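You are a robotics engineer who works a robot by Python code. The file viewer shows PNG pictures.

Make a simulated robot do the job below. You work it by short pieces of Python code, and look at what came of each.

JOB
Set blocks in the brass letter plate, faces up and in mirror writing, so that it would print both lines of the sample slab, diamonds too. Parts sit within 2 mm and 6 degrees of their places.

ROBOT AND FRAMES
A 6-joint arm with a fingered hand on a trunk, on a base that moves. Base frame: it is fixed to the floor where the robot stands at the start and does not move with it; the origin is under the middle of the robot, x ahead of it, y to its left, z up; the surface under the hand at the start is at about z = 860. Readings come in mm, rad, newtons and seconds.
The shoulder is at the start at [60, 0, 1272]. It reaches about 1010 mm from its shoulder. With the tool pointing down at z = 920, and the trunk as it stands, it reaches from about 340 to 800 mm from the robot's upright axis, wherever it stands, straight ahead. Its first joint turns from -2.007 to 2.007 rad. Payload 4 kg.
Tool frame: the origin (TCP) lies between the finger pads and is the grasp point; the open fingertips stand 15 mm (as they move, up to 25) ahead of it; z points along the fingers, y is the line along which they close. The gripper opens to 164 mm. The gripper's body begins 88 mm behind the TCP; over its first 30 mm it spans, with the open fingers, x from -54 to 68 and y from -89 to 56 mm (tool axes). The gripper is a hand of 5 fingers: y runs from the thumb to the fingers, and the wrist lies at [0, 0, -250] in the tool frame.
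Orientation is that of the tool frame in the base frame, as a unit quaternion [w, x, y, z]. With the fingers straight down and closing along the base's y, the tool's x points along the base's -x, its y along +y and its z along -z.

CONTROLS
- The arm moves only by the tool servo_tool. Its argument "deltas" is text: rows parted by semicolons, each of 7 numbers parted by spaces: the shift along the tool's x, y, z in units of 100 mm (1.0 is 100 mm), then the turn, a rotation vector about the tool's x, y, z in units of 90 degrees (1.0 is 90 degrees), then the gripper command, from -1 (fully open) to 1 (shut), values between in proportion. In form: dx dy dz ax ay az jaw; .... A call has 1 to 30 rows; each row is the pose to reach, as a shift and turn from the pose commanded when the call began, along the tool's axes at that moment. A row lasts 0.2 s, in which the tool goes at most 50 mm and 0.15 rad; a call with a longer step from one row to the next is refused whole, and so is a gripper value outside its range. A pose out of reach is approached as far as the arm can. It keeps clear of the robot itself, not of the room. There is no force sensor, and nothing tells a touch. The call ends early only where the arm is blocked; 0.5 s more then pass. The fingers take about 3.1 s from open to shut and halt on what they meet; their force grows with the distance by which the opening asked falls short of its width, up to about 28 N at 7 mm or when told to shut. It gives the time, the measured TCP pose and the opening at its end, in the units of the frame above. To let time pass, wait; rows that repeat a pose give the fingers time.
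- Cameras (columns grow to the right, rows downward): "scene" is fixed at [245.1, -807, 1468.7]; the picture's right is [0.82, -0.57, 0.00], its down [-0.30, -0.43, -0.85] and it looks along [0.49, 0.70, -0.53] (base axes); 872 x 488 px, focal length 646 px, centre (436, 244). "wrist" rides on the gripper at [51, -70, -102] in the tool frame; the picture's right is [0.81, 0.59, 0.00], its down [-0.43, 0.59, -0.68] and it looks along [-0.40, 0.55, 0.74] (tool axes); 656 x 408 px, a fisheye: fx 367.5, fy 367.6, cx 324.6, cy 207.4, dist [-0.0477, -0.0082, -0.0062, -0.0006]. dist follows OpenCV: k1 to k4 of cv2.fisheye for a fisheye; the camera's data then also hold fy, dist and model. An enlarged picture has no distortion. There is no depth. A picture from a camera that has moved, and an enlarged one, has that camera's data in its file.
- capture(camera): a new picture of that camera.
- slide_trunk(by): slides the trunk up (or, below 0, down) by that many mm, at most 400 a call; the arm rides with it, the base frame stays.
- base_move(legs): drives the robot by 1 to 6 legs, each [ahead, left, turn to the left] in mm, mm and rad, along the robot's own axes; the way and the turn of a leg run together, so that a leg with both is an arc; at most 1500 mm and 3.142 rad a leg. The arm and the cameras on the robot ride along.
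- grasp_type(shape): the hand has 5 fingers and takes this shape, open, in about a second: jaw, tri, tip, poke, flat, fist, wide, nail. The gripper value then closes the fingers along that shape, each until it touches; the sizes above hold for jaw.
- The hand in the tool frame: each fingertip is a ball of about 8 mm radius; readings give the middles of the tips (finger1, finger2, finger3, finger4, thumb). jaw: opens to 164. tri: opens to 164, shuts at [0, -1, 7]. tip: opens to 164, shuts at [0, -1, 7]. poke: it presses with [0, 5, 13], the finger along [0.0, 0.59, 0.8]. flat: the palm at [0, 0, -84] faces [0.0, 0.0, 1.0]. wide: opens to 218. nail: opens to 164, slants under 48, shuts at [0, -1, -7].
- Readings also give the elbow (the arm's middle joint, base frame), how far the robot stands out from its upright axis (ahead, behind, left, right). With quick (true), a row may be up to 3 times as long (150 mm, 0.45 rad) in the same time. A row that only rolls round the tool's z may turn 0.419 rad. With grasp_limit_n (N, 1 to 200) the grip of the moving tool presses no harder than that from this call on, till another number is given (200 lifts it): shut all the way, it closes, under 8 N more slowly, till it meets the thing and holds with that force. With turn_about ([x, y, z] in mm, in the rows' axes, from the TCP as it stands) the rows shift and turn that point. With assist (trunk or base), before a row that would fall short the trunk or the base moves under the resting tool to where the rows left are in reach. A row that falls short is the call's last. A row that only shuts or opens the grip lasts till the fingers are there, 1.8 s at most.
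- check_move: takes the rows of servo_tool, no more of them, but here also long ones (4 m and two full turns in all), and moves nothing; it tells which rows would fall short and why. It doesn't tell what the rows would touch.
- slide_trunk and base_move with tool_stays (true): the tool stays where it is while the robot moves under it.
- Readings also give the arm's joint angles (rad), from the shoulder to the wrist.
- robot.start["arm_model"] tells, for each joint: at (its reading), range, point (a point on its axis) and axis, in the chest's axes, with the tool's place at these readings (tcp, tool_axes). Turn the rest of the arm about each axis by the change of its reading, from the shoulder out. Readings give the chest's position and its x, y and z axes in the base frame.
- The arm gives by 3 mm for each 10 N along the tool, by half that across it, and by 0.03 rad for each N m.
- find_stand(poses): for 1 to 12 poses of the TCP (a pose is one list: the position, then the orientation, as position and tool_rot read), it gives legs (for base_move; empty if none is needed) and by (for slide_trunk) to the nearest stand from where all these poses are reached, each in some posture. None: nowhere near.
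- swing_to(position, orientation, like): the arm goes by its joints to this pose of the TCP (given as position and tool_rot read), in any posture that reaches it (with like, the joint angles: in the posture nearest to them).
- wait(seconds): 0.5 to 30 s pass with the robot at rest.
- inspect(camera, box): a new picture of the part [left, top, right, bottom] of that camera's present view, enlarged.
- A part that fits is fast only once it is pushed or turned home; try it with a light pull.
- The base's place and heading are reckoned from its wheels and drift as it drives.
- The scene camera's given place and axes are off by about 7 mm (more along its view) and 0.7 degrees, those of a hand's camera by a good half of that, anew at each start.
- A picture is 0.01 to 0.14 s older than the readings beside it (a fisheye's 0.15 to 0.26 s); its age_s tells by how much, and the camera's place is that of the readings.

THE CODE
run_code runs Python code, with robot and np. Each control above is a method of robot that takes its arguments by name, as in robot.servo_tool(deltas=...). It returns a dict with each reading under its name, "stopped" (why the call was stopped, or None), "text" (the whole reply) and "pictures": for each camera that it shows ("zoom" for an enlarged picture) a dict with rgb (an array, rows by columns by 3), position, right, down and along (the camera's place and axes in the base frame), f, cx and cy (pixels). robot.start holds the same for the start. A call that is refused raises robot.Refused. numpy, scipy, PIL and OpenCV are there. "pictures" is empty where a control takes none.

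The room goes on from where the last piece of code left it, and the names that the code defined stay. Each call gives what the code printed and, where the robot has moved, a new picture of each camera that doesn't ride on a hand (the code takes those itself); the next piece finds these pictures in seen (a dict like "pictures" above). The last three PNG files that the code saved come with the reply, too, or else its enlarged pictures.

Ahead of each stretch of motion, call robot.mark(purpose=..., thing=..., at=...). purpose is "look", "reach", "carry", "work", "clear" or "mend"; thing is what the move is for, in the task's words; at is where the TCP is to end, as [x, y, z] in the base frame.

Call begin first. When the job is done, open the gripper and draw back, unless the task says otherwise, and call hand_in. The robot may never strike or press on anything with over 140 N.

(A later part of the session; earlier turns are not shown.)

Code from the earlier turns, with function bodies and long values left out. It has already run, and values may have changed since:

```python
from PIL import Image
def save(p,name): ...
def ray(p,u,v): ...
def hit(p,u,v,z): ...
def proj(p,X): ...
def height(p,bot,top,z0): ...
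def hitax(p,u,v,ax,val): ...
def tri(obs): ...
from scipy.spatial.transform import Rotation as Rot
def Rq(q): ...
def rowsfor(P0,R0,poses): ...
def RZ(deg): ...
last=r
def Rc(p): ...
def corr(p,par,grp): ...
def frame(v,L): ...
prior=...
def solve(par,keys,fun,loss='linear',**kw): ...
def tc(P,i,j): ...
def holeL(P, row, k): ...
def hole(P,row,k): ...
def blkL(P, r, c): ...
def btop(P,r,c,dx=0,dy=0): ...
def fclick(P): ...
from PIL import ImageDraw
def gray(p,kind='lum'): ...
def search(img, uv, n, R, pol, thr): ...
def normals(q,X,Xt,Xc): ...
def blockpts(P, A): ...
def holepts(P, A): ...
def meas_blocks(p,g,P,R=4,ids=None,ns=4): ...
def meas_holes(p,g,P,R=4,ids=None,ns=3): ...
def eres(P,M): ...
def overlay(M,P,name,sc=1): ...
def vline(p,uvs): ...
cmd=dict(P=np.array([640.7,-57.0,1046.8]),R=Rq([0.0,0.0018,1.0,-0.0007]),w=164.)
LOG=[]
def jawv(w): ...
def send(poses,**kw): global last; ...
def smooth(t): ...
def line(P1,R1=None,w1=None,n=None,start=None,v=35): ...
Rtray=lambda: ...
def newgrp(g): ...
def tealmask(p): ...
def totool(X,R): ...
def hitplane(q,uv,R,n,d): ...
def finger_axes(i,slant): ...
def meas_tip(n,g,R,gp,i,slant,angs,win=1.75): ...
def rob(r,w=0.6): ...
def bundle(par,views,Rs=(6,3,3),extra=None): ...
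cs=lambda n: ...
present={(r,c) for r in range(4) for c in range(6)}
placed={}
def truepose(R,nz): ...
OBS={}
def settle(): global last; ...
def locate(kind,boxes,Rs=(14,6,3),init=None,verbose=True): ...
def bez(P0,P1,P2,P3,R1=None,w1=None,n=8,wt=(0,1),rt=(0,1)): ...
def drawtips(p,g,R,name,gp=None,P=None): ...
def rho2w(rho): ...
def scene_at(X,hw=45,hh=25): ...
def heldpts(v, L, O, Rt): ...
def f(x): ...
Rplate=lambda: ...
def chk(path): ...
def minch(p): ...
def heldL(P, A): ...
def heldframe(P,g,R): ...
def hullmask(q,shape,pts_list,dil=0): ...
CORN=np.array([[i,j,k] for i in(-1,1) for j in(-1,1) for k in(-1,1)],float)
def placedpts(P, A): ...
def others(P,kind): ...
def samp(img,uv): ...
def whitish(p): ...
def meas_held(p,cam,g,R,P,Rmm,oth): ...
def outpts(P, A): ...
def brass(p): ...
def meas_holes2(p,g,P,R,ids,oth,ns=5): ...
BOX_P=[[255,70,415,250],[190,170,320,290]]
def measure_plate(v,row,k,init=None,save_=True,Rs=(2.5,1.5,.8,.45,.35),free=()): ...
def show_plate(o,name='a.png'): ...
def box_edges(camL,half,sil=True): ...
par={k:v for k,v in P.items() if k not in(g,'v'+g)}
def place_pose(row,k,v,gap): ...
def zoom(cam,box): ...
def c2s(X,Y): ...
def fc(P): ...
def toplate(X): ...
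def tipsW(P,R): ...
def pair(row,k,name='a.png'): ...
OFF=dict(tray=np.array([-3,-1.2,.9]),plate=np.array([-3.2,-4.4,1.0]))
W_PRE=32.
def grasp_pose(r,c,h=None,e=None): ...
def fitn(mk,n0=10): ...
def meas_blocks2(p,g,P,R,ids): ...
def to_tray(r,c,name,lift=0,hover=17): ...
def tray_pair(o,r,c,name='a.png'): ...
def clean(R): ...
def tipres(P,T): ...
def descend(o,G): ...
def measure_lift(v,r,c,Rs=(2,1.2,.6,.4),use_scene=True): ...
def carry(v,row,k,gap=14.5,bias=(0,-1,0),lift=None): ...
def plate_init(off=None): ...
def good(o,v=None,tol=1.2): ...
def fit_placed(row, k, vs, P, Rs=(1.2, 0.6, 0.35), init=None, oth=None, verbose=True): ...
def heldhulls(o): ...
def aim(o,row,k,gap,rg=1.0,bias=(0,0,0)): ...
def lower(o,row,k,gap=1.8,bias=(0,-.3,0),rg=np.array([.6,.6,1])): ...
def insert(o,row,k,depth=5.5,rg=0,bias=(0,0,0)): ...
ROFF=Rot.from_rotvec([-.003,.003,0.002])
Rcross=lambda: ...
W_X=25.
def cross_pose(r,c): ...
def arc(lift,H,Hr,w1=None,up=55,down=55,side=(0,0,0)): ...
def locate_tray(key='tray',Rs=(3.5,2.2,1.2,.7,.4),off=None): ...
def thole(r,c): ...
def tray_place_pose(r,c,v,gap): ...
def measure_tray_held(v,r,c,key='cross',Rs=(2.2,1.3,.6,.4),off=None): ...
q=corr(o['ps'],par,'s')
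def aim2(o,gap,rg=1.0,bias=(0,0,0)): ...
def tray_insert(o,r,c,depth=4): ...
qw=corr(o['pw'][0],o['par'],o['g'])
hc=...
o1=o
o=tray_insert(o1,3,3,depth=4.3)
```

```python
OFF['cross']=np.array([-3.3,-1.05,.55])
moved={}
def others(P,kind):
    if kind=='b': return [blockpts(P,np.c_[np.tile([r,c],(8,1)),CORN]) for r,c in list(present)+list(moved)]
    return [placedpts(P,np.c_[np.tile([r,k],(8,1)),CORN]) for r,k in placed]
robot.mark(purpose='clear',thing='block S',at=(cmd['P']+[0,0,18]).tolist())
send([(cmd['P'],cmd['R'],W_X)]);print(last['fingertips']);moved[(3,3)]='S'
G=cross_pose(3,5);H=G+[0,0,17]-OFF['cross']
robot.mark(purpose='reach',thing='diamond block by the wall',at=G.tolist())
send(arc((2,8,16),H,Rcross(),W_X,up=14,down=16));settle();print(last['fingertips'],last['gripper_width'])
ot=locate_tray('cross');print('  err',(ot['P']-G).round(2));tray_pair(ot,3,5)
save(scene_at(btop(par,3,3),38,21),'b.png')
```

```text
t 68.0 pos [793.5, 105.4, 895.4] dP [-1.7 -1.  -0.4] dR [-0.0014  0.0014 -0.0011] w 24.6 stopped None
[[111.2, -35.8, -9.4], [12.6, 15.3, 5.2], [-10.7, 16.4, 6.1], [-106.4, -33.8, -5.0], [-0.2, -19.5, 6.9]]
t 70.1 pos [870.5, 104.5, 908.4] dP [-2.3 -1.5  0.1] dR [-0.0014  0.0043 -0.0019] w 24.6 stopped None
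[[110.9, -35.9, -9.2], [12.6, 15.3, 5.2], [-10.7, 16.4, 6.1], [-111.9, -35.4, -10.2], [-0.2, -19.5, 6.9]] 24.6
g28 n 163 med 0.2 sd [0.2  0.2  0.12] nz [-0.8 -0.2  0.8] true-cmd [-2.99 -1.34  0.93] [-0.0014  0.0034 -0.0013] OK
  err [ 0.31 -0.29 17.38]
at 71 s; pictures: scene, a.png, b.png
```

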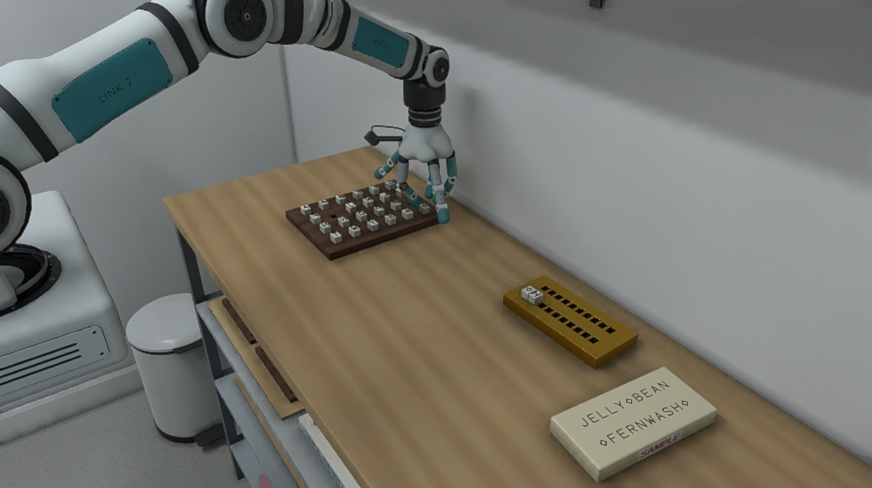

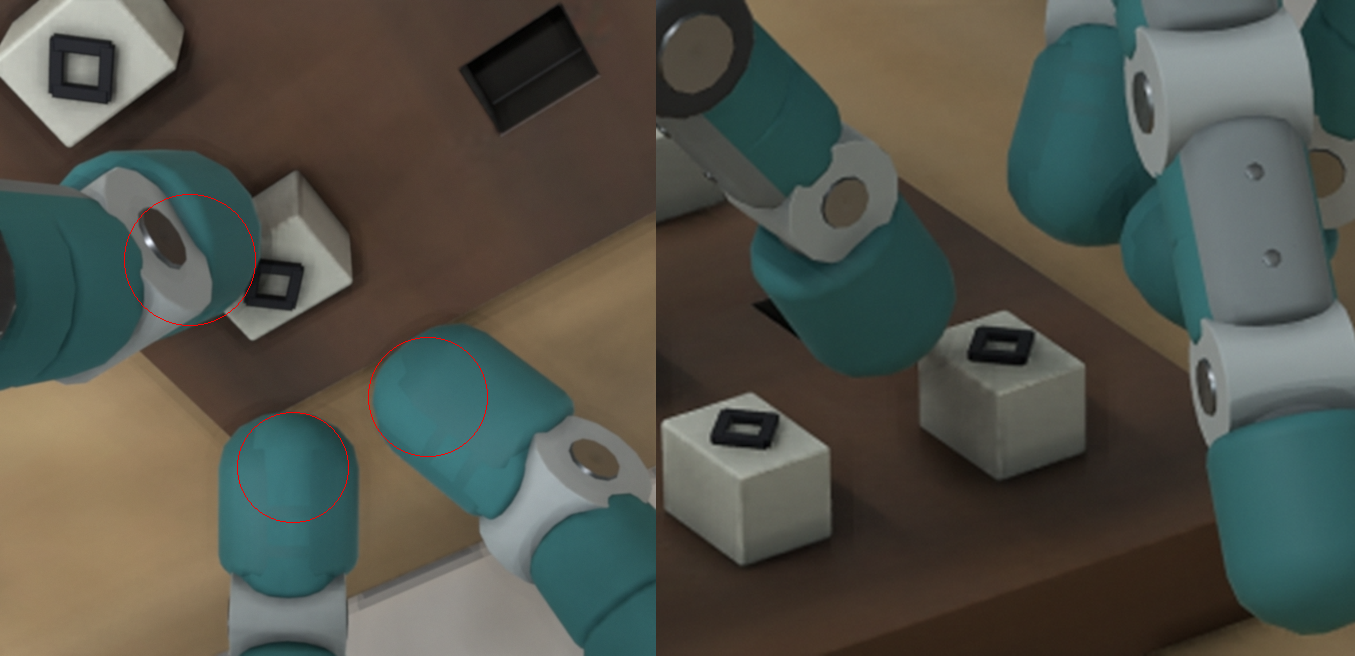

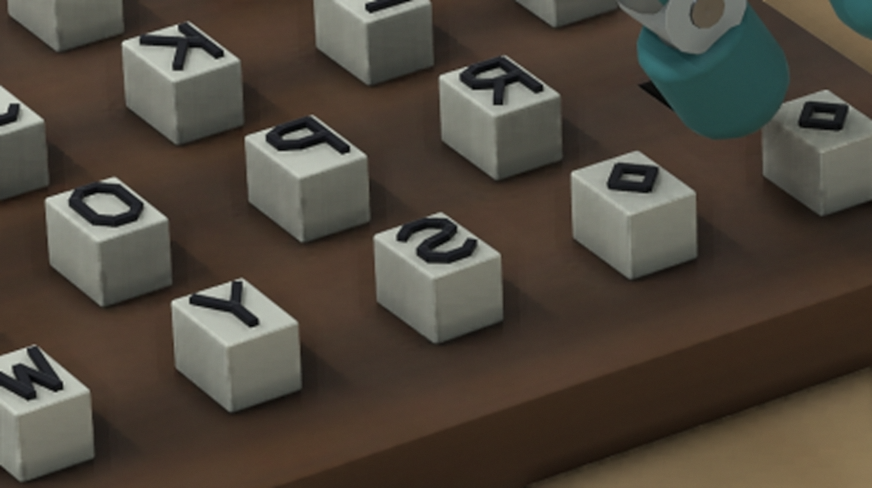

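```python
def grip(ot,G):
    assert ot['ok']
    send(descend(ot,G));send([(cmd['P'],cmd['R'],0)]);print(last['fingertips'])
    T=np.array(last['fingertips']);gap=(T[1,1]+T[2,1])/2-T[4,1];print('span',gap.round(1));return gap
sp=grip(ot,G);assert 23<sp<31
VX=np.array([0.2,-2.2,2.8,0,0,-np.pi/2])
Hp,Hr=tray_place_pose(1,1,VX,14)
robot.mark(purpose='carry',thing='diamond block, to a tray hole clear of the wall',at=(Hp-[0,0,18]).tolist())
send(arc((2,7,15,24),Hp-OFF['cross'],Hr,up=24,down=20));present.discard((3,5));settle();print(last['fingertips'],last['gripper_width'])
o=measure_tray_held(VX,1,1)
```

```text
t 71.8 pos [870.1, 105.7, 892.0] dP [-2.4 -0.6  1.1] dR [-0.0014  0.0043 -0.0019] w 24.8 stopped None
t 72.5 pos [870.3, 104.9, 892.3] dP [-2.2 -1.4  1.4] dR [-0.0014  0.0043 -0.0019] w 12.7 stopped None
[[110.9, -35.9, -9.2], [8.9, 13.0, 6.9], [-7.3, 11.5, 6.7], [-111.9, -35.4, -10.2], [0.4, -14.1, 6.5]]
span 26.4
t 75.4 pos [717.5, 191.2, 913.6] dP [-2.3 -0.9 -0.4] dR [-0.0014  0.0043 -0.0019] w 11.2 stopped None
[[97.5, -32.2, 0.9], [7.9, 9.7, 6.5], [-7.0, 10.4, 7.6], [-98.1, -31.0, 0.2], [0.1, -16.8, 7.6]] 11.2
g29 n 489 med 0.27 sd [0.08 0.09 0.11] nz [-1.6 -0.8  0.7] true-cmd [-3.66 -1.9   0.55] [-0.0025  0.0032 -0.002 ] OK
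   n [64, 39] med [0.34, 0.24] v [-0.09 -2.87  3.28] [ -1.5   2.9 -91.5] sd [0.09 0.09 0.05 0.01 0.01 0.01]
   end err [-1.44 -0.14 13.56] rot deg [2.7 1.  1.4]
at 76 s; pictures: scene, a.png
```

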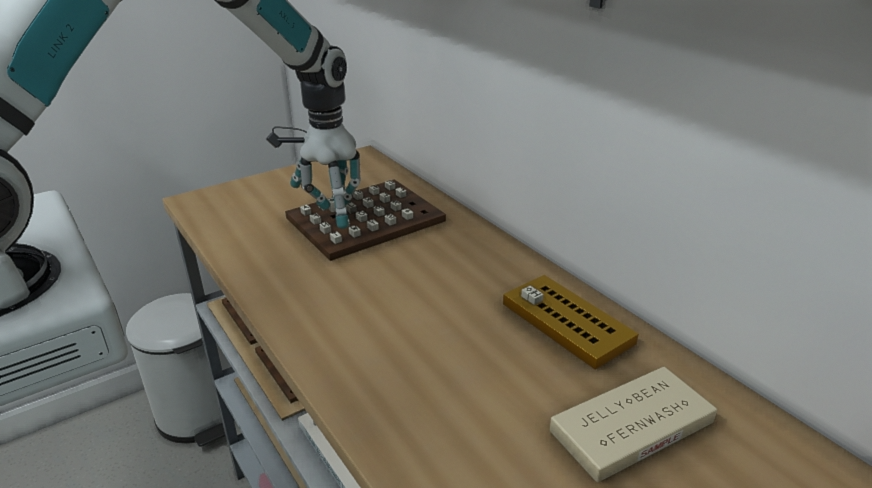

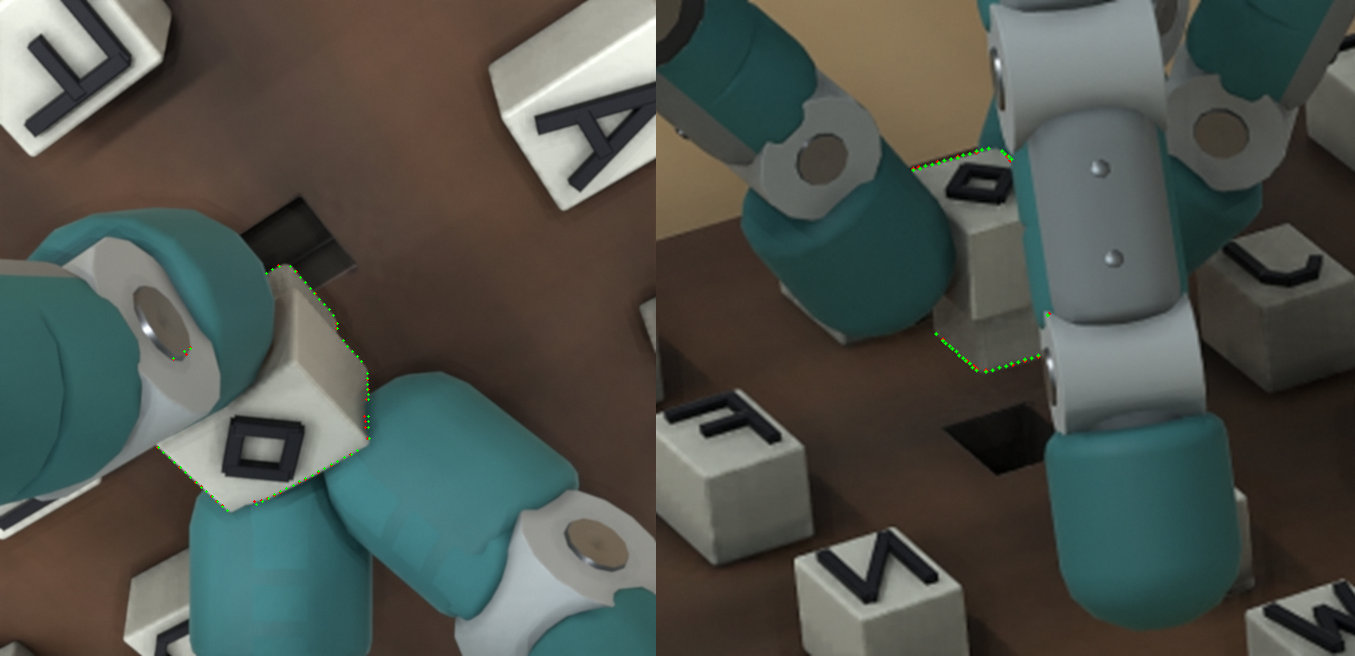

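```python
o1=o;o=tray_insert(o1,1,1,depth=4.3)
assert o['err'][2]<-3 and np.abs(o['v'][:3]-o1['v'][:3]).max()<1.0
import shutil;shutil.copy('a.png','b.png')
robot.mark(purpose='clear',thing='diamond block',at=(cmd['P']+[0,0,18]).tolist())
send([(cmd['P'],cmd['R'],W_X)]);moved[(1,1)]='D'
OFF['tray']=np.array([-3.4,-1.0,1.1])
def fit_tray(r,c,vs,P,Rs=(1.5,.8,.4)):
    P=dict(P);P['u']=np.zeros(3);prior['u']=(np.zeros(3),np.array([1,1,.08]))
    half=P['blk']/2;C=blkL(P,r,c)+[0,0,half[2]]
    def f(P,A): return frame(P['tray'],C+[P['u'][0],P['u'][1],0]+Rot.from_rotvec([0,0,P['u'][2]]).apply(A*half))
    for Rm in Rs:
        Ms=[]
        for p,g in vs:
            q=corr(p,P,g);Cw=frame(P['tray'],C)[0];camL=Rot.from_euler('z',-P['tray'][3]).apply(q['position']-Cw);ppm=q['f']/((Cw-q['position'])@q['along']);A=[];At=[]
            for a,b in box_edges(camL,half):
                for t in np.linspace(.1,.9,8): A.append(a+(b-a)*t);At.append(a+(b-a)*(t+.01))
            A,At=np.array(A),np.array(At);uv,n=normals(q,f(P,A),f(P,At),f(P,0*A));Rp=max(3,int(Rm*ppm))
            m,ok=search(minch(p),uv,n,Rp,1,5);ok&=(samp(whitish(p),m-3.5*n)>.5)&(samp(tealmask(p),m+4*n)<.15)
            if ok.any(): Ms.append(dict(p=p,g=g,f=f,A=A[ok],m=m[ok],n=n[ok],Rp=Rp))
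        P,sd,s=solve(P,['u'],lambda P:np.concatenate([rob(eres(P,M)/max(.8,.25*M['Rp'])) for M in Ms]))
    print('   block',(r,c),'n',[len(M['A']) for M in Ms],'shift',P['u'][:2].round(2),'yaw',np.degrees(P['u'][2]).round(1),'sd',sd['u'][:2].round(2));return P['u']
def reach(r,c,name,lift=(2,8,18),**kw):
    G=grasp_pose(r,c);H=G+[0,0,17]-OFF['tray']
    robot.mark(purpose='reach',thing='block '+name,at=G.tolist())
    send(arc(lift,H,Rtray(),W_PRE,**kw));settle();print(last['fingertips'],last['gripper_width'])
    ot=locate_tray('tray')
    u=fit_tray(r,c,[(ot['ps'][0],ot['g']),(scene_at(btop(par,r,c),38,21),'s')],ot['par'])
    if (r,c) in moved or np.abs(u[:2]).max()>.45: G=G+np.r_[np.clip(u[:2],-1.3,1.3),0]
    ot['G']=G;ot['u']=u;print('  err',(ot['P']-G).round(2));tray_pair(ot,r,c);return ot
ot=reach(3,3,'S',up=25,down=22)
```

```text
t 77.2 pos [718.8, 191.8, 897.2] dP [-2.4 -0.3  1. ] dR [-0.0042  0.0043  0.0052] w 11.2 stopped None
[[97.5, -32.2, 0.9], [7.9, 9.7, 6.5], [-7.0, 10.4, 7.6], [-98.1, -31.0, 0.2], [0.1, -16.8, 7.6]]
g30 n 475 med 0.26 sd [0.07 0.08 0.1 ] nz [-1.2 -0.6 -0.7] true-cmd [-3.94 -1.26  0.25] [-0.0045  0.0047  0.0048] OK
   n [54, 14] med [0.4, 0.38] v [ 0.2  -3.    3.23] [  0.1  -0.4 -91.3] sd [0.1  0.11 0.08 0.01 0.01 0.01]
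   end err [-0.07 -0.3  -4.58] rot deg [-0.5  0.1  0.2]
t 79.4 pos [718.6, 191.7, 897.2] dP [-2.6 -0.4  1. ] dR [-0.0042  0.0043  0.0052] w 24.3 stopped None
t 84.1 pos [791.2, 110.6, 908.8] dP [-1.9 -1.3  1.1] dR [-0.006   0.004  -0.0017] w 31.4 stopped None
[[110.4, -35.2, -8.1], [14.2, 18.7, 6.7], [-14.5, 19.3, 7.3], [-113.5, -37.3, -11.3], [0.0, -24.1, 6.0]] 31.4
g31 n 560 med 0.2 sd [0.1  0.09 0.1 ] nz [-1.5 -0.8 -1. ] true-cmd [-3.18 -2.11  0.13] [-0.0046  0.0023 -0.0048] OK
   block (3, 3) n [33, 31] shift [0.24 0.26] yaw 1.4 sd [0.04 0.06]
  err [-0.01 -1.37 16.03]
at 85 s; pictures: scene, b.png, a.png
```

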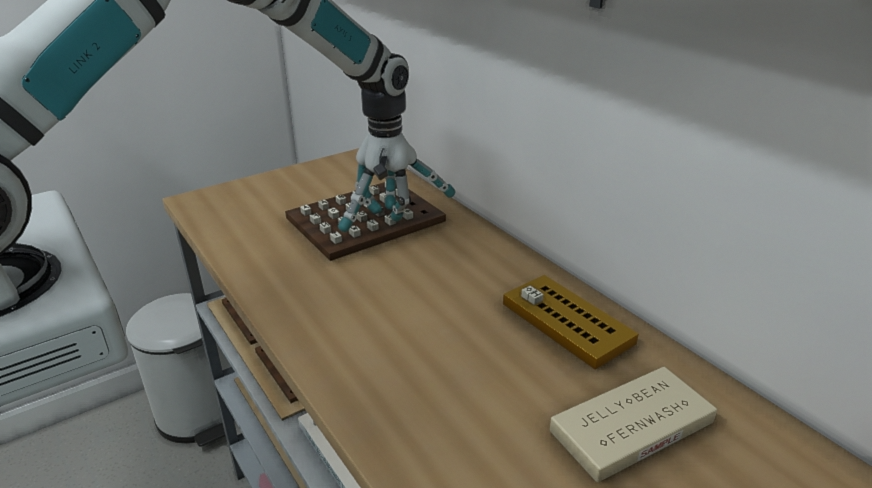

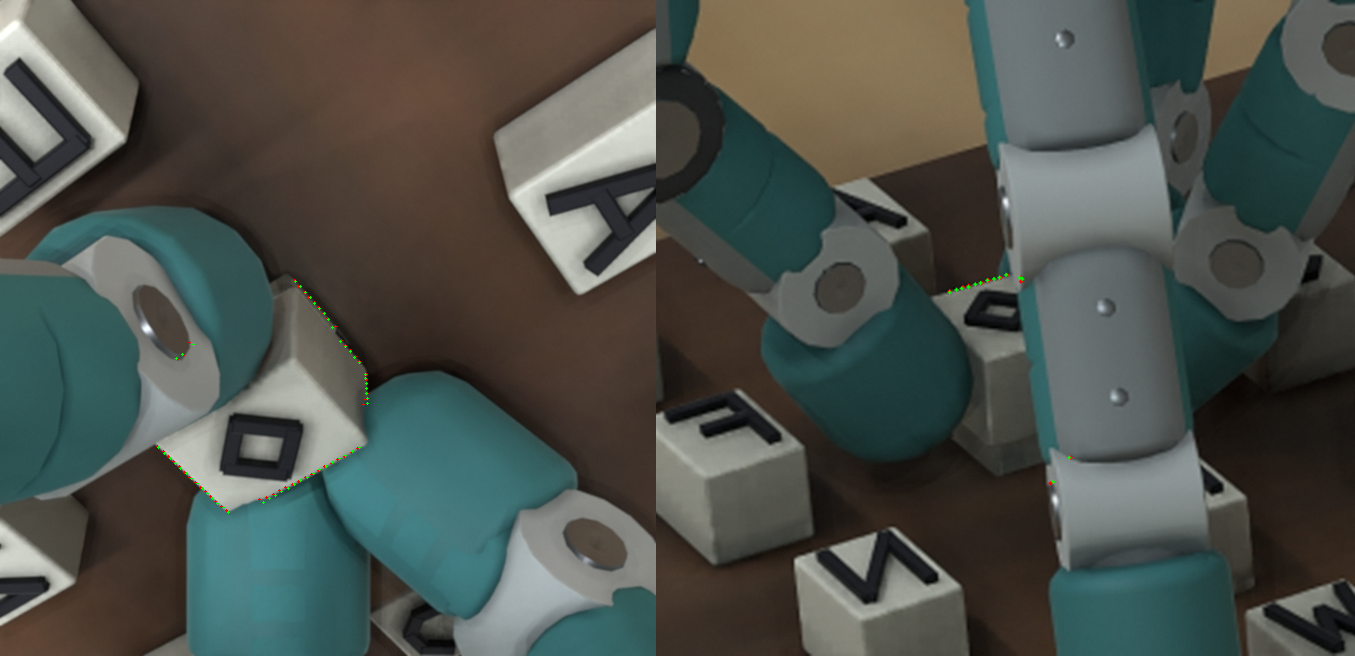

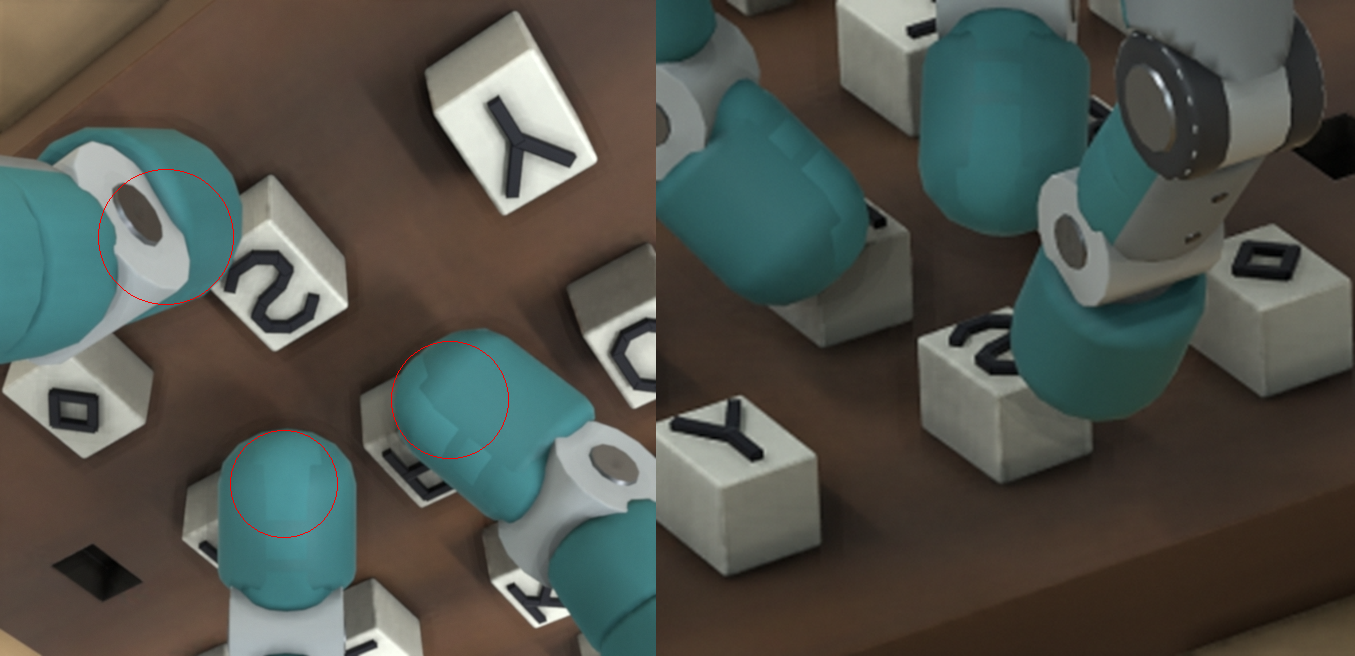

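```python
VNOM=np.array([0.2,-5.6,3.6,0.01,0,0])
def fetch(ot,r,c,name,row,k,gap=15,bias=(0,-1,0)):
    sp=grip(ot,ot['G']);assert 27<sp<34.5
    Hp,Hr=place_pose(row,k,VNOM,gap);Hr=ROFF.inv()*Hr
    robot.mark(purpose='carry',thing='block '+name,at=(Hp-[0,0,gap+5]).tolist())
    path=arc((2,7,15,25),Hp+bias-OFF['plate'],Hr,up=45,down=50,side=(-15,0,0))
    send(path);present.discard((r,c));moved.pop((r,c),None);settle();print(last['fingertips'],last['gripper_width'])
    o=measure_plate(VNOM,row,k,init=plate_init(),Rs=(2.8,2,1.4,.8,.45,.35));o['ok']=good(o,VNOM,3)
    return o
o=fetch(ot,3,3,'S',1,7)
fit_placed(1,8,[(o['pw'][0],o['g']),(o['ps'],'s')],o['par'],oth=heldhulls(o))
```

```text
t 85.8 pos [790.7, 112.2, 892.3] dP [-2.4 -1.1  0.6] dR [-0.006   0.002  -0.0017] w 31.4 stopped None
t 87.1 pos [790.7, 111.9, 892.1] dP [-2.4 -1.4  0.4] dR [-0.006   0.002  -0.0017] w 17.1 stopped None
[[110.4, -35.2, -8.1], [8.4, 11.2, 5.9], [-7.6, 10.3, 6.5], [-109.8, -35.6, -8.4], [-0.4, -18.7, 7.1]]
span 29.4
t 92.4 pos [842.9, -254.3, 920.2] dP [-2.1 -0.6 -0.8] dR [0.0011 0.006  0.0051] w 16.8 stopped None
[[100.6, -33.4, -0.8], [9.2, 10.8, 5.7], [-7.6, 10.3, 6.5], [-101.0, -32.6, -2.1], [0.9, -19.6, 7.0]] 16.9
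g32 n [91, 107, 69, 46] med [0.09, 0.06, 0.2, 0.24] v [ 0.78 -4.05  3.02] [ 3.9  0.2 -2.7]
   end err [ 1.14  0.54 15.23] rot deg [0.2 3.5 2.8] true-cmd [-2.64 -3.82  0.38] [-0.0004  0.0063  0.004 ]
    OK sd [0.08 0.11 0.11 0.01 0.   0.01]
placed (1, 8) n [33, 9] shift [0.02 0.16 0.73] deg [ 0.4  0.5 -0.2] sd [0.11 0.09 0.19]
at 93 s; pictures: scene, a.png
```

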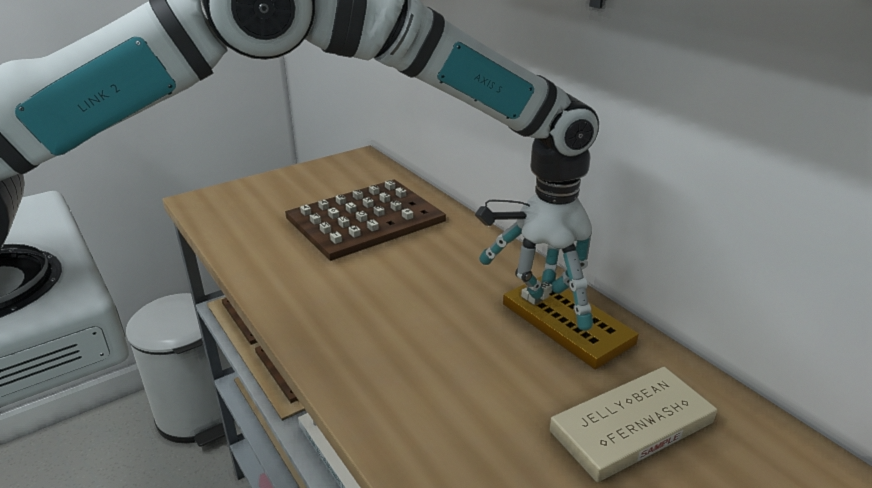

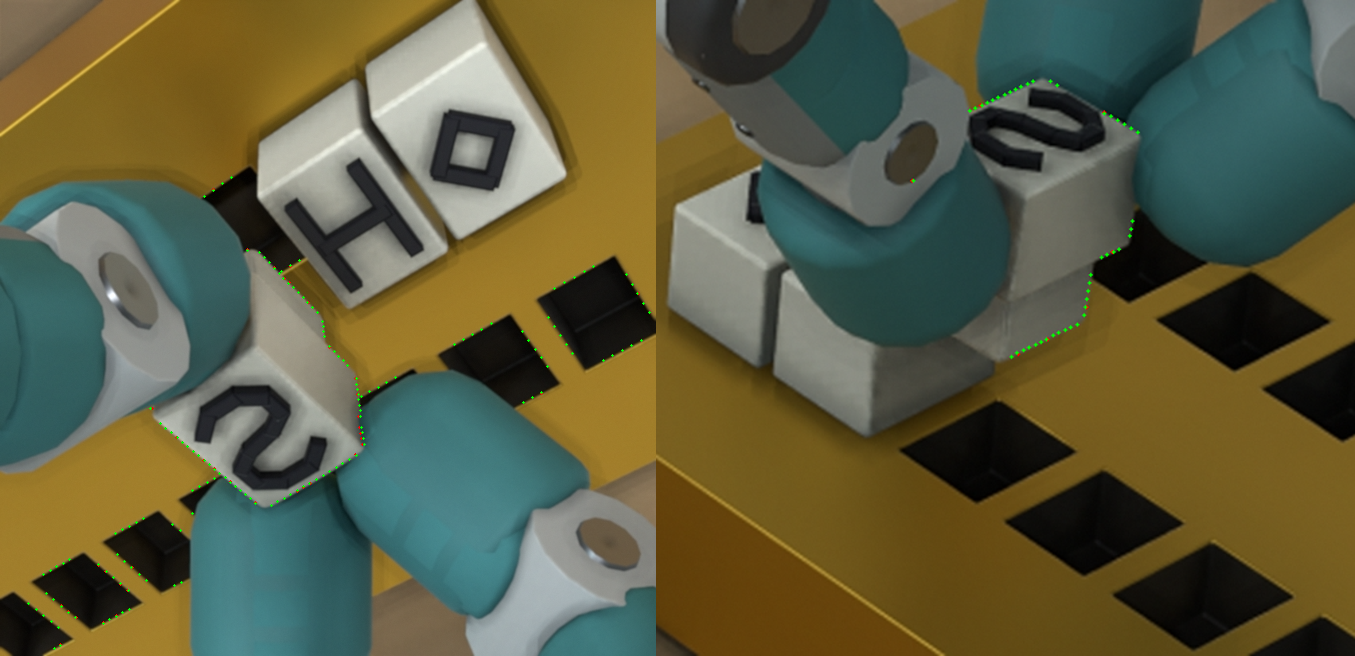

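```python
def seat(o1,row,k,depth=5.5,rg=np.array([.7,.8,1])):
    global o
    assert o1['ok']
    o=o2=lower(o1,row,k,rg=rg);ok=good(o2,o1['v'],1.0);shutil.copy('a.png','b.png')
    assert ok and np.abs(o2['err'][:2]).max()<1.6 and o2['err'][2]>.4 and abs(o2['rerr'][2])<.035,'check at mouth'
    o=o3=insert(o2,row,k,depth,bias=(0,-.05,0))
    assert o3['err'][2]<-depth+1.7 and np.abs(o3['v'][:3]-o2['v'][:3]).max()<1.0,'not in'
    return o3
def release(row,k,name):
    robot.mark(purpose='clear',thing='block '+name,at=(cmd['P']+[0,0,18]).tolist())
    send([(cmd['P'],cmd['R'],W_PRE)]);print(last['fingertips']);placed[(row,k)]=name
    u=fit_placed(row,k,[(scene_at(hole(par,row,k)+[0,0,15],38,21),'s')],par,init=np.array([0,0,.6,0,0,0]))
    return u
o=seat(o,1,7);u=release(1,7,'S');pair(1,7,'c.png')
```

```text
t 94.0 pos [839.7, -256.2, 908.0] dP [-2.9 -1.5  0.2] dR [0.0005 0.0061 0.0005] w 16.8 stopped None
g33 n [53, 135, 45, 49] med [0.11, 0.13, 0.18, 0.21] v [ 0.68 -4.1   2.95] [ 3.7  0.6 -2.6]
   end err [-0.3  -0.2   1.97] rot deg [ 0.7  0.3 -0.4] true-cmd [-3.04 -3.88  0.49] [ 0.002   0.0045 -0.0004]
    OK sd [0.1  0.11 0.12 0.01 0.01 0.01]
t 95.6 pos [840.5, -256.8, 898.9] dP [-2.4 -2.3 -1.4] dR [0.0005 0.0061 0.0005] w 17.0 stopped None
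[[100.6, -33.4, -0.8], [9.2, 10.8, 5.7], [-7.6, 10.3, 6.5], [-101.0, -32.6, -2.1], [0.9, -19.6, 7.0]]
g34 n [50, 149, 34, 16] med [0.07, 0.18, 0.08, 0.38] v [ 1.06 -4.36  2.37] [ 4.4 -0.1 -2. ]
   end err [-0.62 -0.14 -5.89] rot deg [-0.   1.1 -0.9] true-cmd [-3.1  -4.09 -0.46] [ 0.0019  0.0046 -0.0005]
t 97.8 pos [841.3, -254.8, 899.4] dP [-1.6 -0.3 -0.9] dR [0.0005 0.0061 0.0005] w 33.1 stopped None
[[109.6, -36.2, -7.9], [14.0, 18.8, 6.0], [-14.0, 19.0, 6.7], [-111.3, -36.9, -10.6], [-0.2, -26.6, 6.3]]
placed (1, 7) n [22] shift [ 0.11 -0.11  0.6 ] deg [ 0.1  0.3 -1.7] sd [0.5  0.43 0.48]
at 98 s; pictures: scene, b.png, a.png, c.png
```

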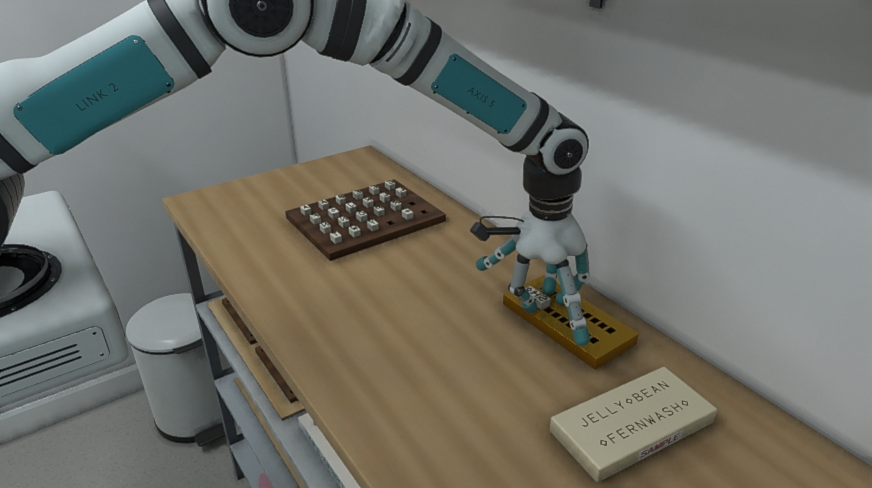

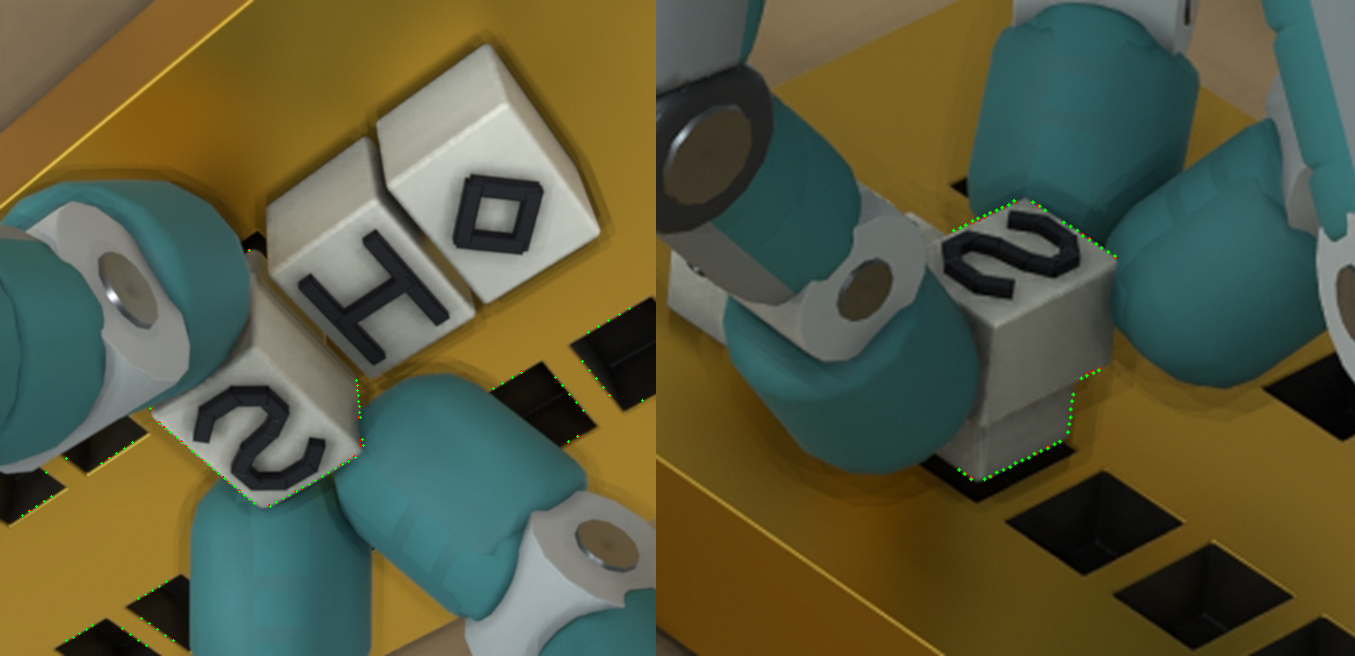

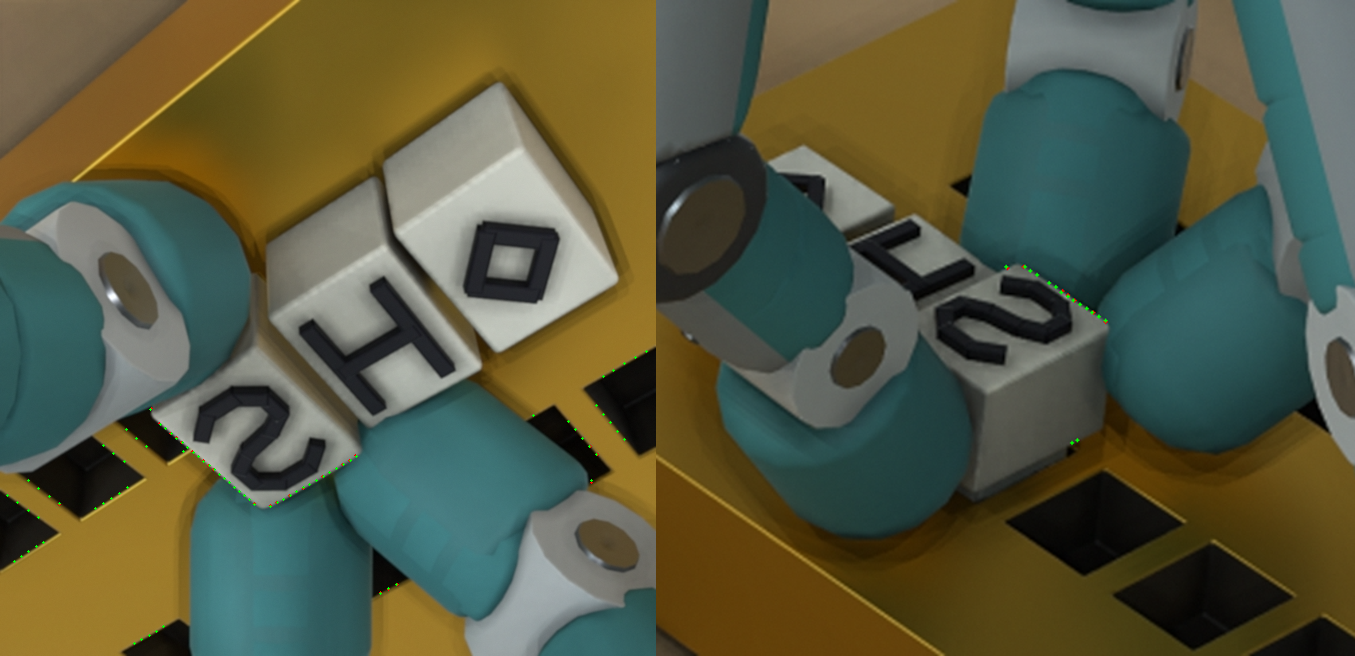

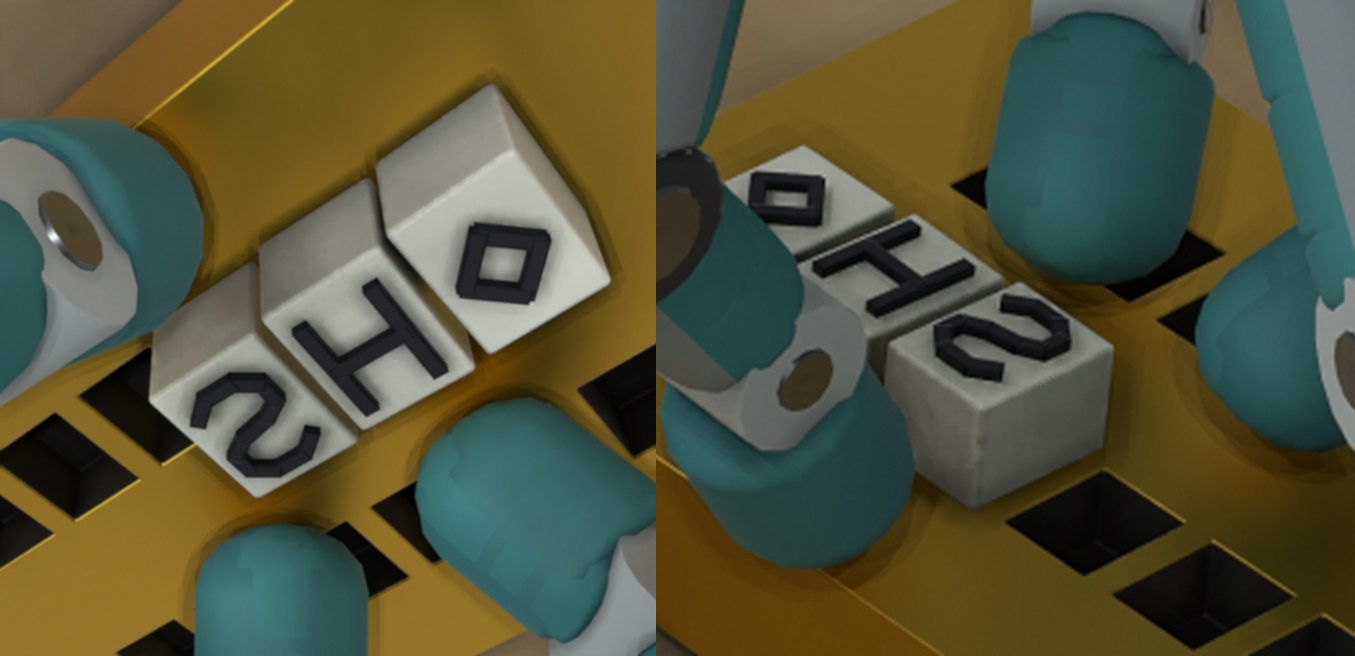

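```python
import os
OFF['plate']=np.array([-3.2,-4.2,.5]);OFF['tray']=np.array([-3.4,-1.3,.8]);ROFF=Rot.from_rotvec([0,.004,0.002])
VNOM=np.array([0.3,-5,3.3,0.03,0,-0.02])
IM=[]
def show_plate(o,name=None):
    ims=[]
    for p in (o['pw'][0],o['ps']):
        im=Image.fromarray(p['rgb']);d=ImageDraw.Draw(im)
        for M in o['Mh']+o['Mb']:
            if M['p'] is p:
                for u,v in M['m']: d.ellipse([u-1,v-1,u+1,v+1],fill=(255,0,0))
                for u,v in proj(corr(p,o['par'],M['g']),M['f'](o['par'],M['A'])): d.ellipse([u-1.5,v-1.5,u+1.5,v+1.5],fill=(0,255,0))
        ims.append(im)
    IM.append((ims[0].crop((60,130,560,630)).resize((330,330),Image.LANCZOS),ims[1].crop((200,40,648,488)).resize((330,330),Image.LANCZOS)))
def pair(row,k,name=None):
    IM.append((Image.fromarray(zoom('wrist',BOX_P[0])['rgb']).crop((60,130,560,630)).resize((330,330),Image.LANCZOS),Image.fromarray(scene_at(hole(par,row,k)+[0,0,15],38,21)['rgb']).crop((200,40,648,488)).resize((330,330),Image.LANCZOS)))
def tray_pair(o,r,c,name=None):
    IM.append((Image.fromarray(o['ps'][0]['rgb']).crop((60,100,560,600)).resize((330,330),Image.LANCZOS),Image.fromarray(scene_at(btop(par,r,c)+[0,0,3],38,21)['rgb']).crop((200,40,648,488)).resize((330,330),Image.LANCZOS)))
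def flush(sel=None):
    L=IM if sel is None or len(IM)<=max(sel) else [IM[i] for i in sel];L=L[-4:]
    if L:
        W=Image.new('RGB',(330*len(L),660))
        for i,(a,b) in enumerate(L): W.paste(a,(330*i,0));W.paste(b,(330*i,330))
        W.save('a.png')
    IM.clear()
def seat(o1,row,k,depth=4.7,rg=np.array([.7,.8,1])):
    global o
    assert o1['ok']
    o=o2=lower(o1,row,k,rg=rg);ok=good(o2,o1['v'],1.0)
    assert ok and np.abs(o2['err'][:2]).max()<1.6 and o2['err'][2]>.4 and abs(o2['rerr'][2])<.035,'check at mouth'
    o=o3=insert(o2,row,k,depth,bias=(0,-.05,0))
    assert o3['err'][2]<-depth+1.7 and np.abs(o3['v'][:3]-o2['v'][:3]).max()<1.2,'not in'
    return o3
try:
    ot=reach(0,0,'A',side=(-10,0,0))
    o=fetch(ot,0,0,'A',1,6)
    o=seat(o,1,6)
    robot.mark(purpose='clear',thing='block A',at=(cmd['P']+[0,0,18]).tolist())
    send([(cmd['P'],cmd['R'],22)]);print(last['fingertips']);pair(1,6)
    u=release(1,6,'A');pair(1,6)
finally: flush([0,2,4,5])
```

```text
t 104.0 pos [677.8, 238.9, 909.9] dP [-2.3 -1.4  1.9] dR [-0.0019  0.01    0.0003] w 32.1 stopped None
[[110.3, -36.2, -9.0], [14.0, 18.8, 6.0], [-14.0, 19.0, 6.7], [-112.9, -36.9, -11.2], [0.5, -24.1, 6.4]] 32.1
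g35 n 136 med 0.15 sd [0.19 0.23 0.23] nz [-1.2  0.  -0.8] true-cmd [-3.41 -1.82  1.07] [-0.0012  0.01   -0.0013] OK
   block (0, 0) n [33, 20] shift [-0.   -0.01] yaw -0.1 sd [0.05 0.06]
  err [-0.01 -0.52 17.27]
t 105.5 pos [677.3, 238.9, 892.5] dP [-2.8 -1.9  1.7] dR [-0.0019  0.01    0.0003] w 32.0 stopped None
t 106.8 pos [677.0, 239.6, 892.2] dP [-3.1 -1.2  1.4] dR [0.0001 0.01   0.0003] w 17.5 stopped None
[[111.4, -36.1, -9.2], [6.2, 9.1, 8.3], [-8.1, 11.0, 6.0], [-112.9, -36.9, -11.2], [0.0, -21.7, 6.5]]
span 31.8
t 113.2 pos [841.7, -268.9, 921.4] dP [-2.6  0.2  0.4] dR [-0.0018  0.0015  0.0024] w 15.5 stopped None
[[97.1, -31.9, 1.3], [7.5, 9.1, 6.9], [-7.2, 9.1, 7.5], [-97.3, -32.6, 0.5], [-0.1, -21.6, 6.5]] 15.5
g36 n [84, 87, 61, 54] med [0.1, 0.07, 0.17, 0.17] v [ 0.28 -6.3   3.73] [-0.1 -0.2 -1.5]
   end err [-0.49 -0.39 14.57] rot deg [-0.2 -1.8  0.4] true-cmd [-3.09 -3.47  0.54] [-0.001   0.0034  0.0021]
    OK sd [0.07 0.1  0.11 0.01 0.   0.01]
t 114.7 pos [841.6, -270.7, 907.9] dP [-3.8 -1.6 -0.2] dR [ 0.0009 -0.0012 -0.0026] w 15.5 stopped None
g37 n [57, 122, 45, 51] med [0.08, 0.12, 0.16, 0.23] v [ 0.3  -6.32  3.72] [-0.1 -0.3 -1.6]
   end err [-1.02 -0.58  1.87] rot deg [-0.1 -0.6 -0. ] true-cmd [-4.19 -3.77  0.61] [-0.0004 -0.0001 -0.0006]
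    OK sd [0.09 0.11 0.12 0.01 0.01 0.01]
t 116.5 pos [843.4, -270.0, 901.2] dP [-3.  -1.4 -0.4] dR [-0.0005  0.0002 -0.0026] w 14.8 stopped None
[[97.1, -31.9, 1.3], [7.5, 9.1, 6.9], [-7.2, 9.1, 7.5], [-97.3, -32.6, 0.5], [-0.1, -21.6, 6.5]]
g38 n [48, 132, 35, 20] med [0.1, 0.16, 0.17, 0.4] v [-0.02 -6.4   4.18] [-1.7  2.2 -3.2]
   end err [ 1.23  0.16 -6.07] rot deg [ 2.4 -2.2  1.6] true-cmd [-3.47 -4.18 -0.32] [-0.0001 -0.0002 -0.0004]
t 118.5 pos [843.6, -270.1, 901.4] dP [-2.8 -1.5 -0.2] dR [ 0.0009 -0.0012 -0.0026] w 24.4 stopped None
[[110.1, -35.8, -8.6], [11.3, 15.1, 6.4], [-11.2, 14.9, 6.4], [-109.7, -36.1, -9.7], [0.3, -21.8, 7.0]]
t 119.7 pos [843.7, -270.1, 901.4] dP [-2.7 -1.5 -0.2] dR [ 0.0009 -0.0012 -0.0026] w 33.6 stopped None
[[112.9, -37.1, -11.4], [13.0, 18.8, 6.3], [-13.8, 19.6, 6.2], [-111.3, -35.7, -9.1], [0.8, -24.1, 5.9]]
placed (1, 6) n [23] shift [ 0.01 -0.01  0.51] deg [-0.   0.2 -0. ] sd [0.51 0.43 0.49]
at 120 s; pictures: scene, a.png
```

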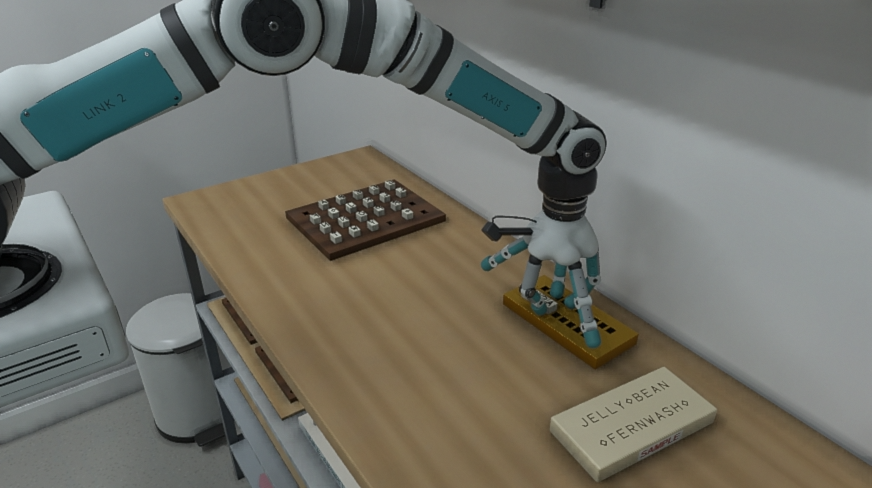

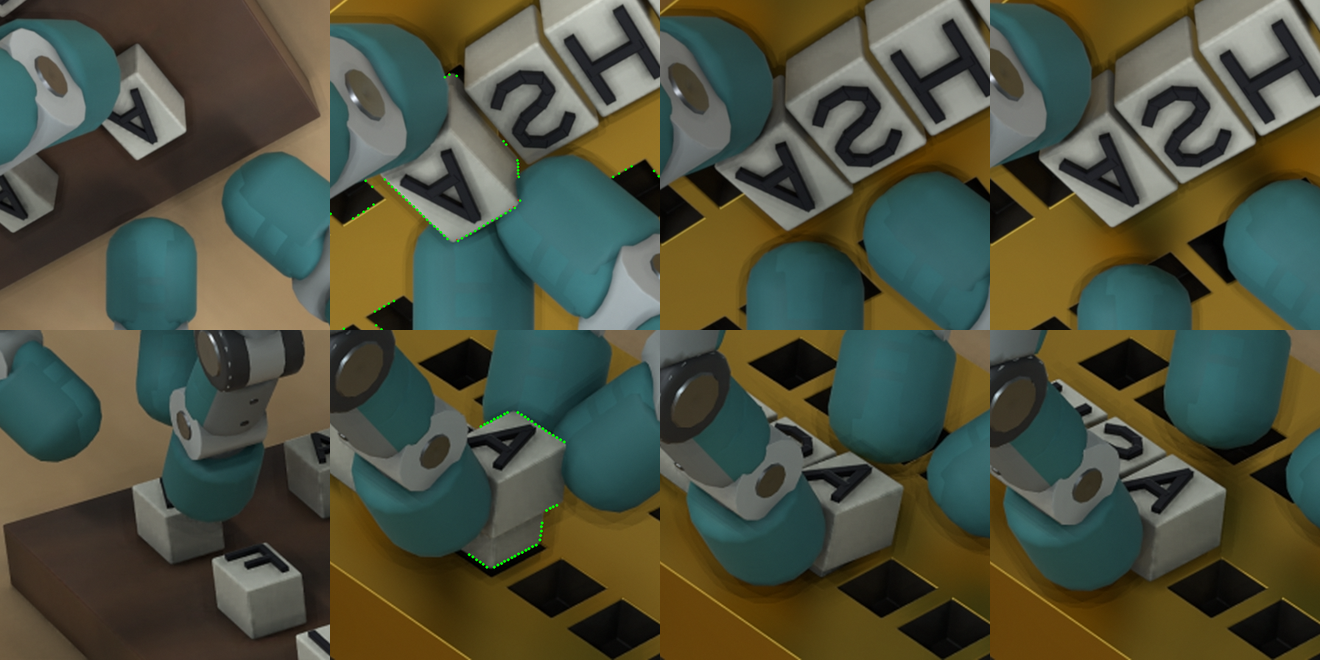

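```python
import io,contextlib
def send(poses,**kw):
    global last
    txt=rowsfor(cmd['P'],cmd['R'],[(P,R,jawv(w)) for P,R,w in poses])
    r=robot.servo_tool(deltas=txt,**kw); last=r
    cmd['P'],cmd['R'],cmd['w']=np.array(poses[-1][0],float),poses[-1][1],poses[-1][2]
    dP=np.array(r['position'])-cmd['P']; dR=(Rq(r['tool_rot'])*cmd['R'].inv()).as_rotvec()
    LOG.append((cmd['P'].copy(),cmd['R'],dP,dR,{k:v for k,v in r.items() if k!='pictures'}))
    if r['stopped'] or np.abs(dP-[-2.6,-1.3,.4]).max()>3.2:
        print('t',r['clock'],'pos',r['position'],'dP',dP.round(1),'dR',dR.round(4),'w',r['gripper_width'],'stopped',r['stopped']);raise Exception('move fell short')
    return r
def seat(o1,row,k,depth=4.7,rg=np.array([.7,.8,1])):
    global o
    assert o1['ok']
    o=o2=lower(o1,row,k,gap=1.7,rg=rg,bias=(0,-.15,0));ok=good(o2,o1['v'],1.0)
    assert ok and np.abs(o2['err'][:2]).max()<2.2 and o2['err'][2]>.2 and abs(o2['rerr'][2])<.035,'check at mouth'
    return finish(o2,row,k,depth)
def finish(o2,row,k,depth=4.7):
    global o
    for it in range(2):
        if np.abs(o2['err'][:2]).max()<.6: break
        Pn,Rn=aim(o2,row,k,max(1.3,min(o2['err'][2],1.6)),0,(0,0,0));Pn=cmd['P']+(Pn-cmd['P'])*[.85,.85,1];send(line(Pn,Rn,n=2));settle()
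        o=o2n=measure_plate(o2['v'],row,k,init=plate_init(o2['P']-o2['cP']),Rs=(1.8,1,.5,.35));assert good(o2n,o2['v'],1.0);o2=o2n
    o=o3=insert(o2,row,k,depth,bias=(0,-.05,0))
    assert o3['err'][2]<-depth+1.7 and np.abs(o3['v'][:3]-o2['v'][:3]).max()<1.2,'not in'
    o3['v']=o2['v'];return o3
def release(row,k,name,w=None):
    robot.mark(purpose='clear',thing='block '+name,at=(cmd['P']+[0,0,18]).tolist())
    send([(cmd['P'],cmd['R'],W_PRE if w is None else w)]);print(last['fingertips'][4]);placed[(row,k)]=name
    return fit_placed(row,k,[(scene_at(hole(par,row,k)+[0,0,15],38,21),'s')],par,init=np.array([0,0,.6,0,0,0]))
def cycle(r,c,name,row,k,depth=4.7):
    global o,ot,u
    try:
        ot=reach(r,c,name,side=(-10,0,0))
        o=fetch(ot,r,c,name,row,k)
        o=seat(o,row,k,depth)
        u=release(row,k,name);pair(row,k)
    finally:
        if len(IM)>4: IM[:]=[IM[0],IM[1],IM[-3],IM[-1]]
        flush()
        for g in list(OBS)[:-8]: OBS[g]={k_:OBS[g][k_] for k_ in('P','Rot','cP','cR') if k_ in OBS[g]}
cycle(3,1,'W',1,5)
```

```text
[[112.9, -37.1, -11.4], [13.0, 18.8, 6.3], [-13.8, 19.6, 6.2], [-111.3, -35.7, -9.1], [0.8, -24.1, 5.9]] 33.3
g39 n 677 med 0.18 sd [0.07 0.09 0.1 ] nz [-1.6  0.3  0.6] true-cmd [-3.44 -1.73  0.28] [0.     0.0062 0.0008] OK
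   block (3, 1) n [33, 33] shift [ 0.01 -0.05] yaw -0.2 sd [0.04 0.06]
  err [-0.04 -0.43 16.48]
[[112.9, -37.1, -11.4], [8.1, 10.7, 6.6], [-8.2, 11.6, 7.2], [-111.3, -35.7, -9.1], [0.1, -20.6, 7.4]]
span 31.8
[[98.1, -32.4, 0.7], [8.1, 11.2, 7.6], [-7.8, 10.0, 7.3], [-98.2, -31.4, -0.3], [0.1, -20.6, 7.4]] 15.8
g40 n [86, 63, 59, 55] med [0.09, 0.06, 0.13, 0.2] v [-0.55 -4.76  3.83] [1.3 1.4 0.7]
   end err [ 0.38 -1.54 14.61] rot deg [ 1.5 -0.4 -1.7] true-cmd [-3.26 -4.43  0.63] [0.001  0.0034 0.0044]
    OK sd [0.08 0.1  0.11 0.01 0.   0.01]
g41 n [52, 84, 37, 50] med [0.1, 0.12, 0.11, 0.26] v [-0.56 -4.78  3.82] [1.1 1.3 0.5]
   end err [0.23 0.27 1.11] rot deg [ 0.3 -0.5 -0.1] true-cmd [-3.18 -3.99  0.05] [ 0.0009 -0.0003 -0.0015]
    OK sd [0.1  0.12 0.13 0.01 0.01 0.01]
[[98.1, -32.4, 0.7], [8.1, 11.2, 7.6], [-7.8, 10.0, 7.3], [-98.2, -31.4, -0.3], [0.1, -20.6, 7.4]]
g42 n [43, 97, 32, 18] med [0.08, 0.17, 0.11, 0.13] v [-0.53 -4.75  3.75] [1.3 2.5 0.5]
   end err [-0.37 -0.23 -4.54] rot deg [ 1.6 -0.2 -0.2] true-cmd [-3.47 -4.68  0.14] [ 0.0013 -0.0003 -0.0013]
[0.1, -24.9, 6.5]
placed (1, 5) n [25] shift [-0.1   0.14  0.37] deg [ 0.   0.5 -0.4] sd [0.51 0.42 0.49]
at 139 s; pictures: scene, a.png
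```

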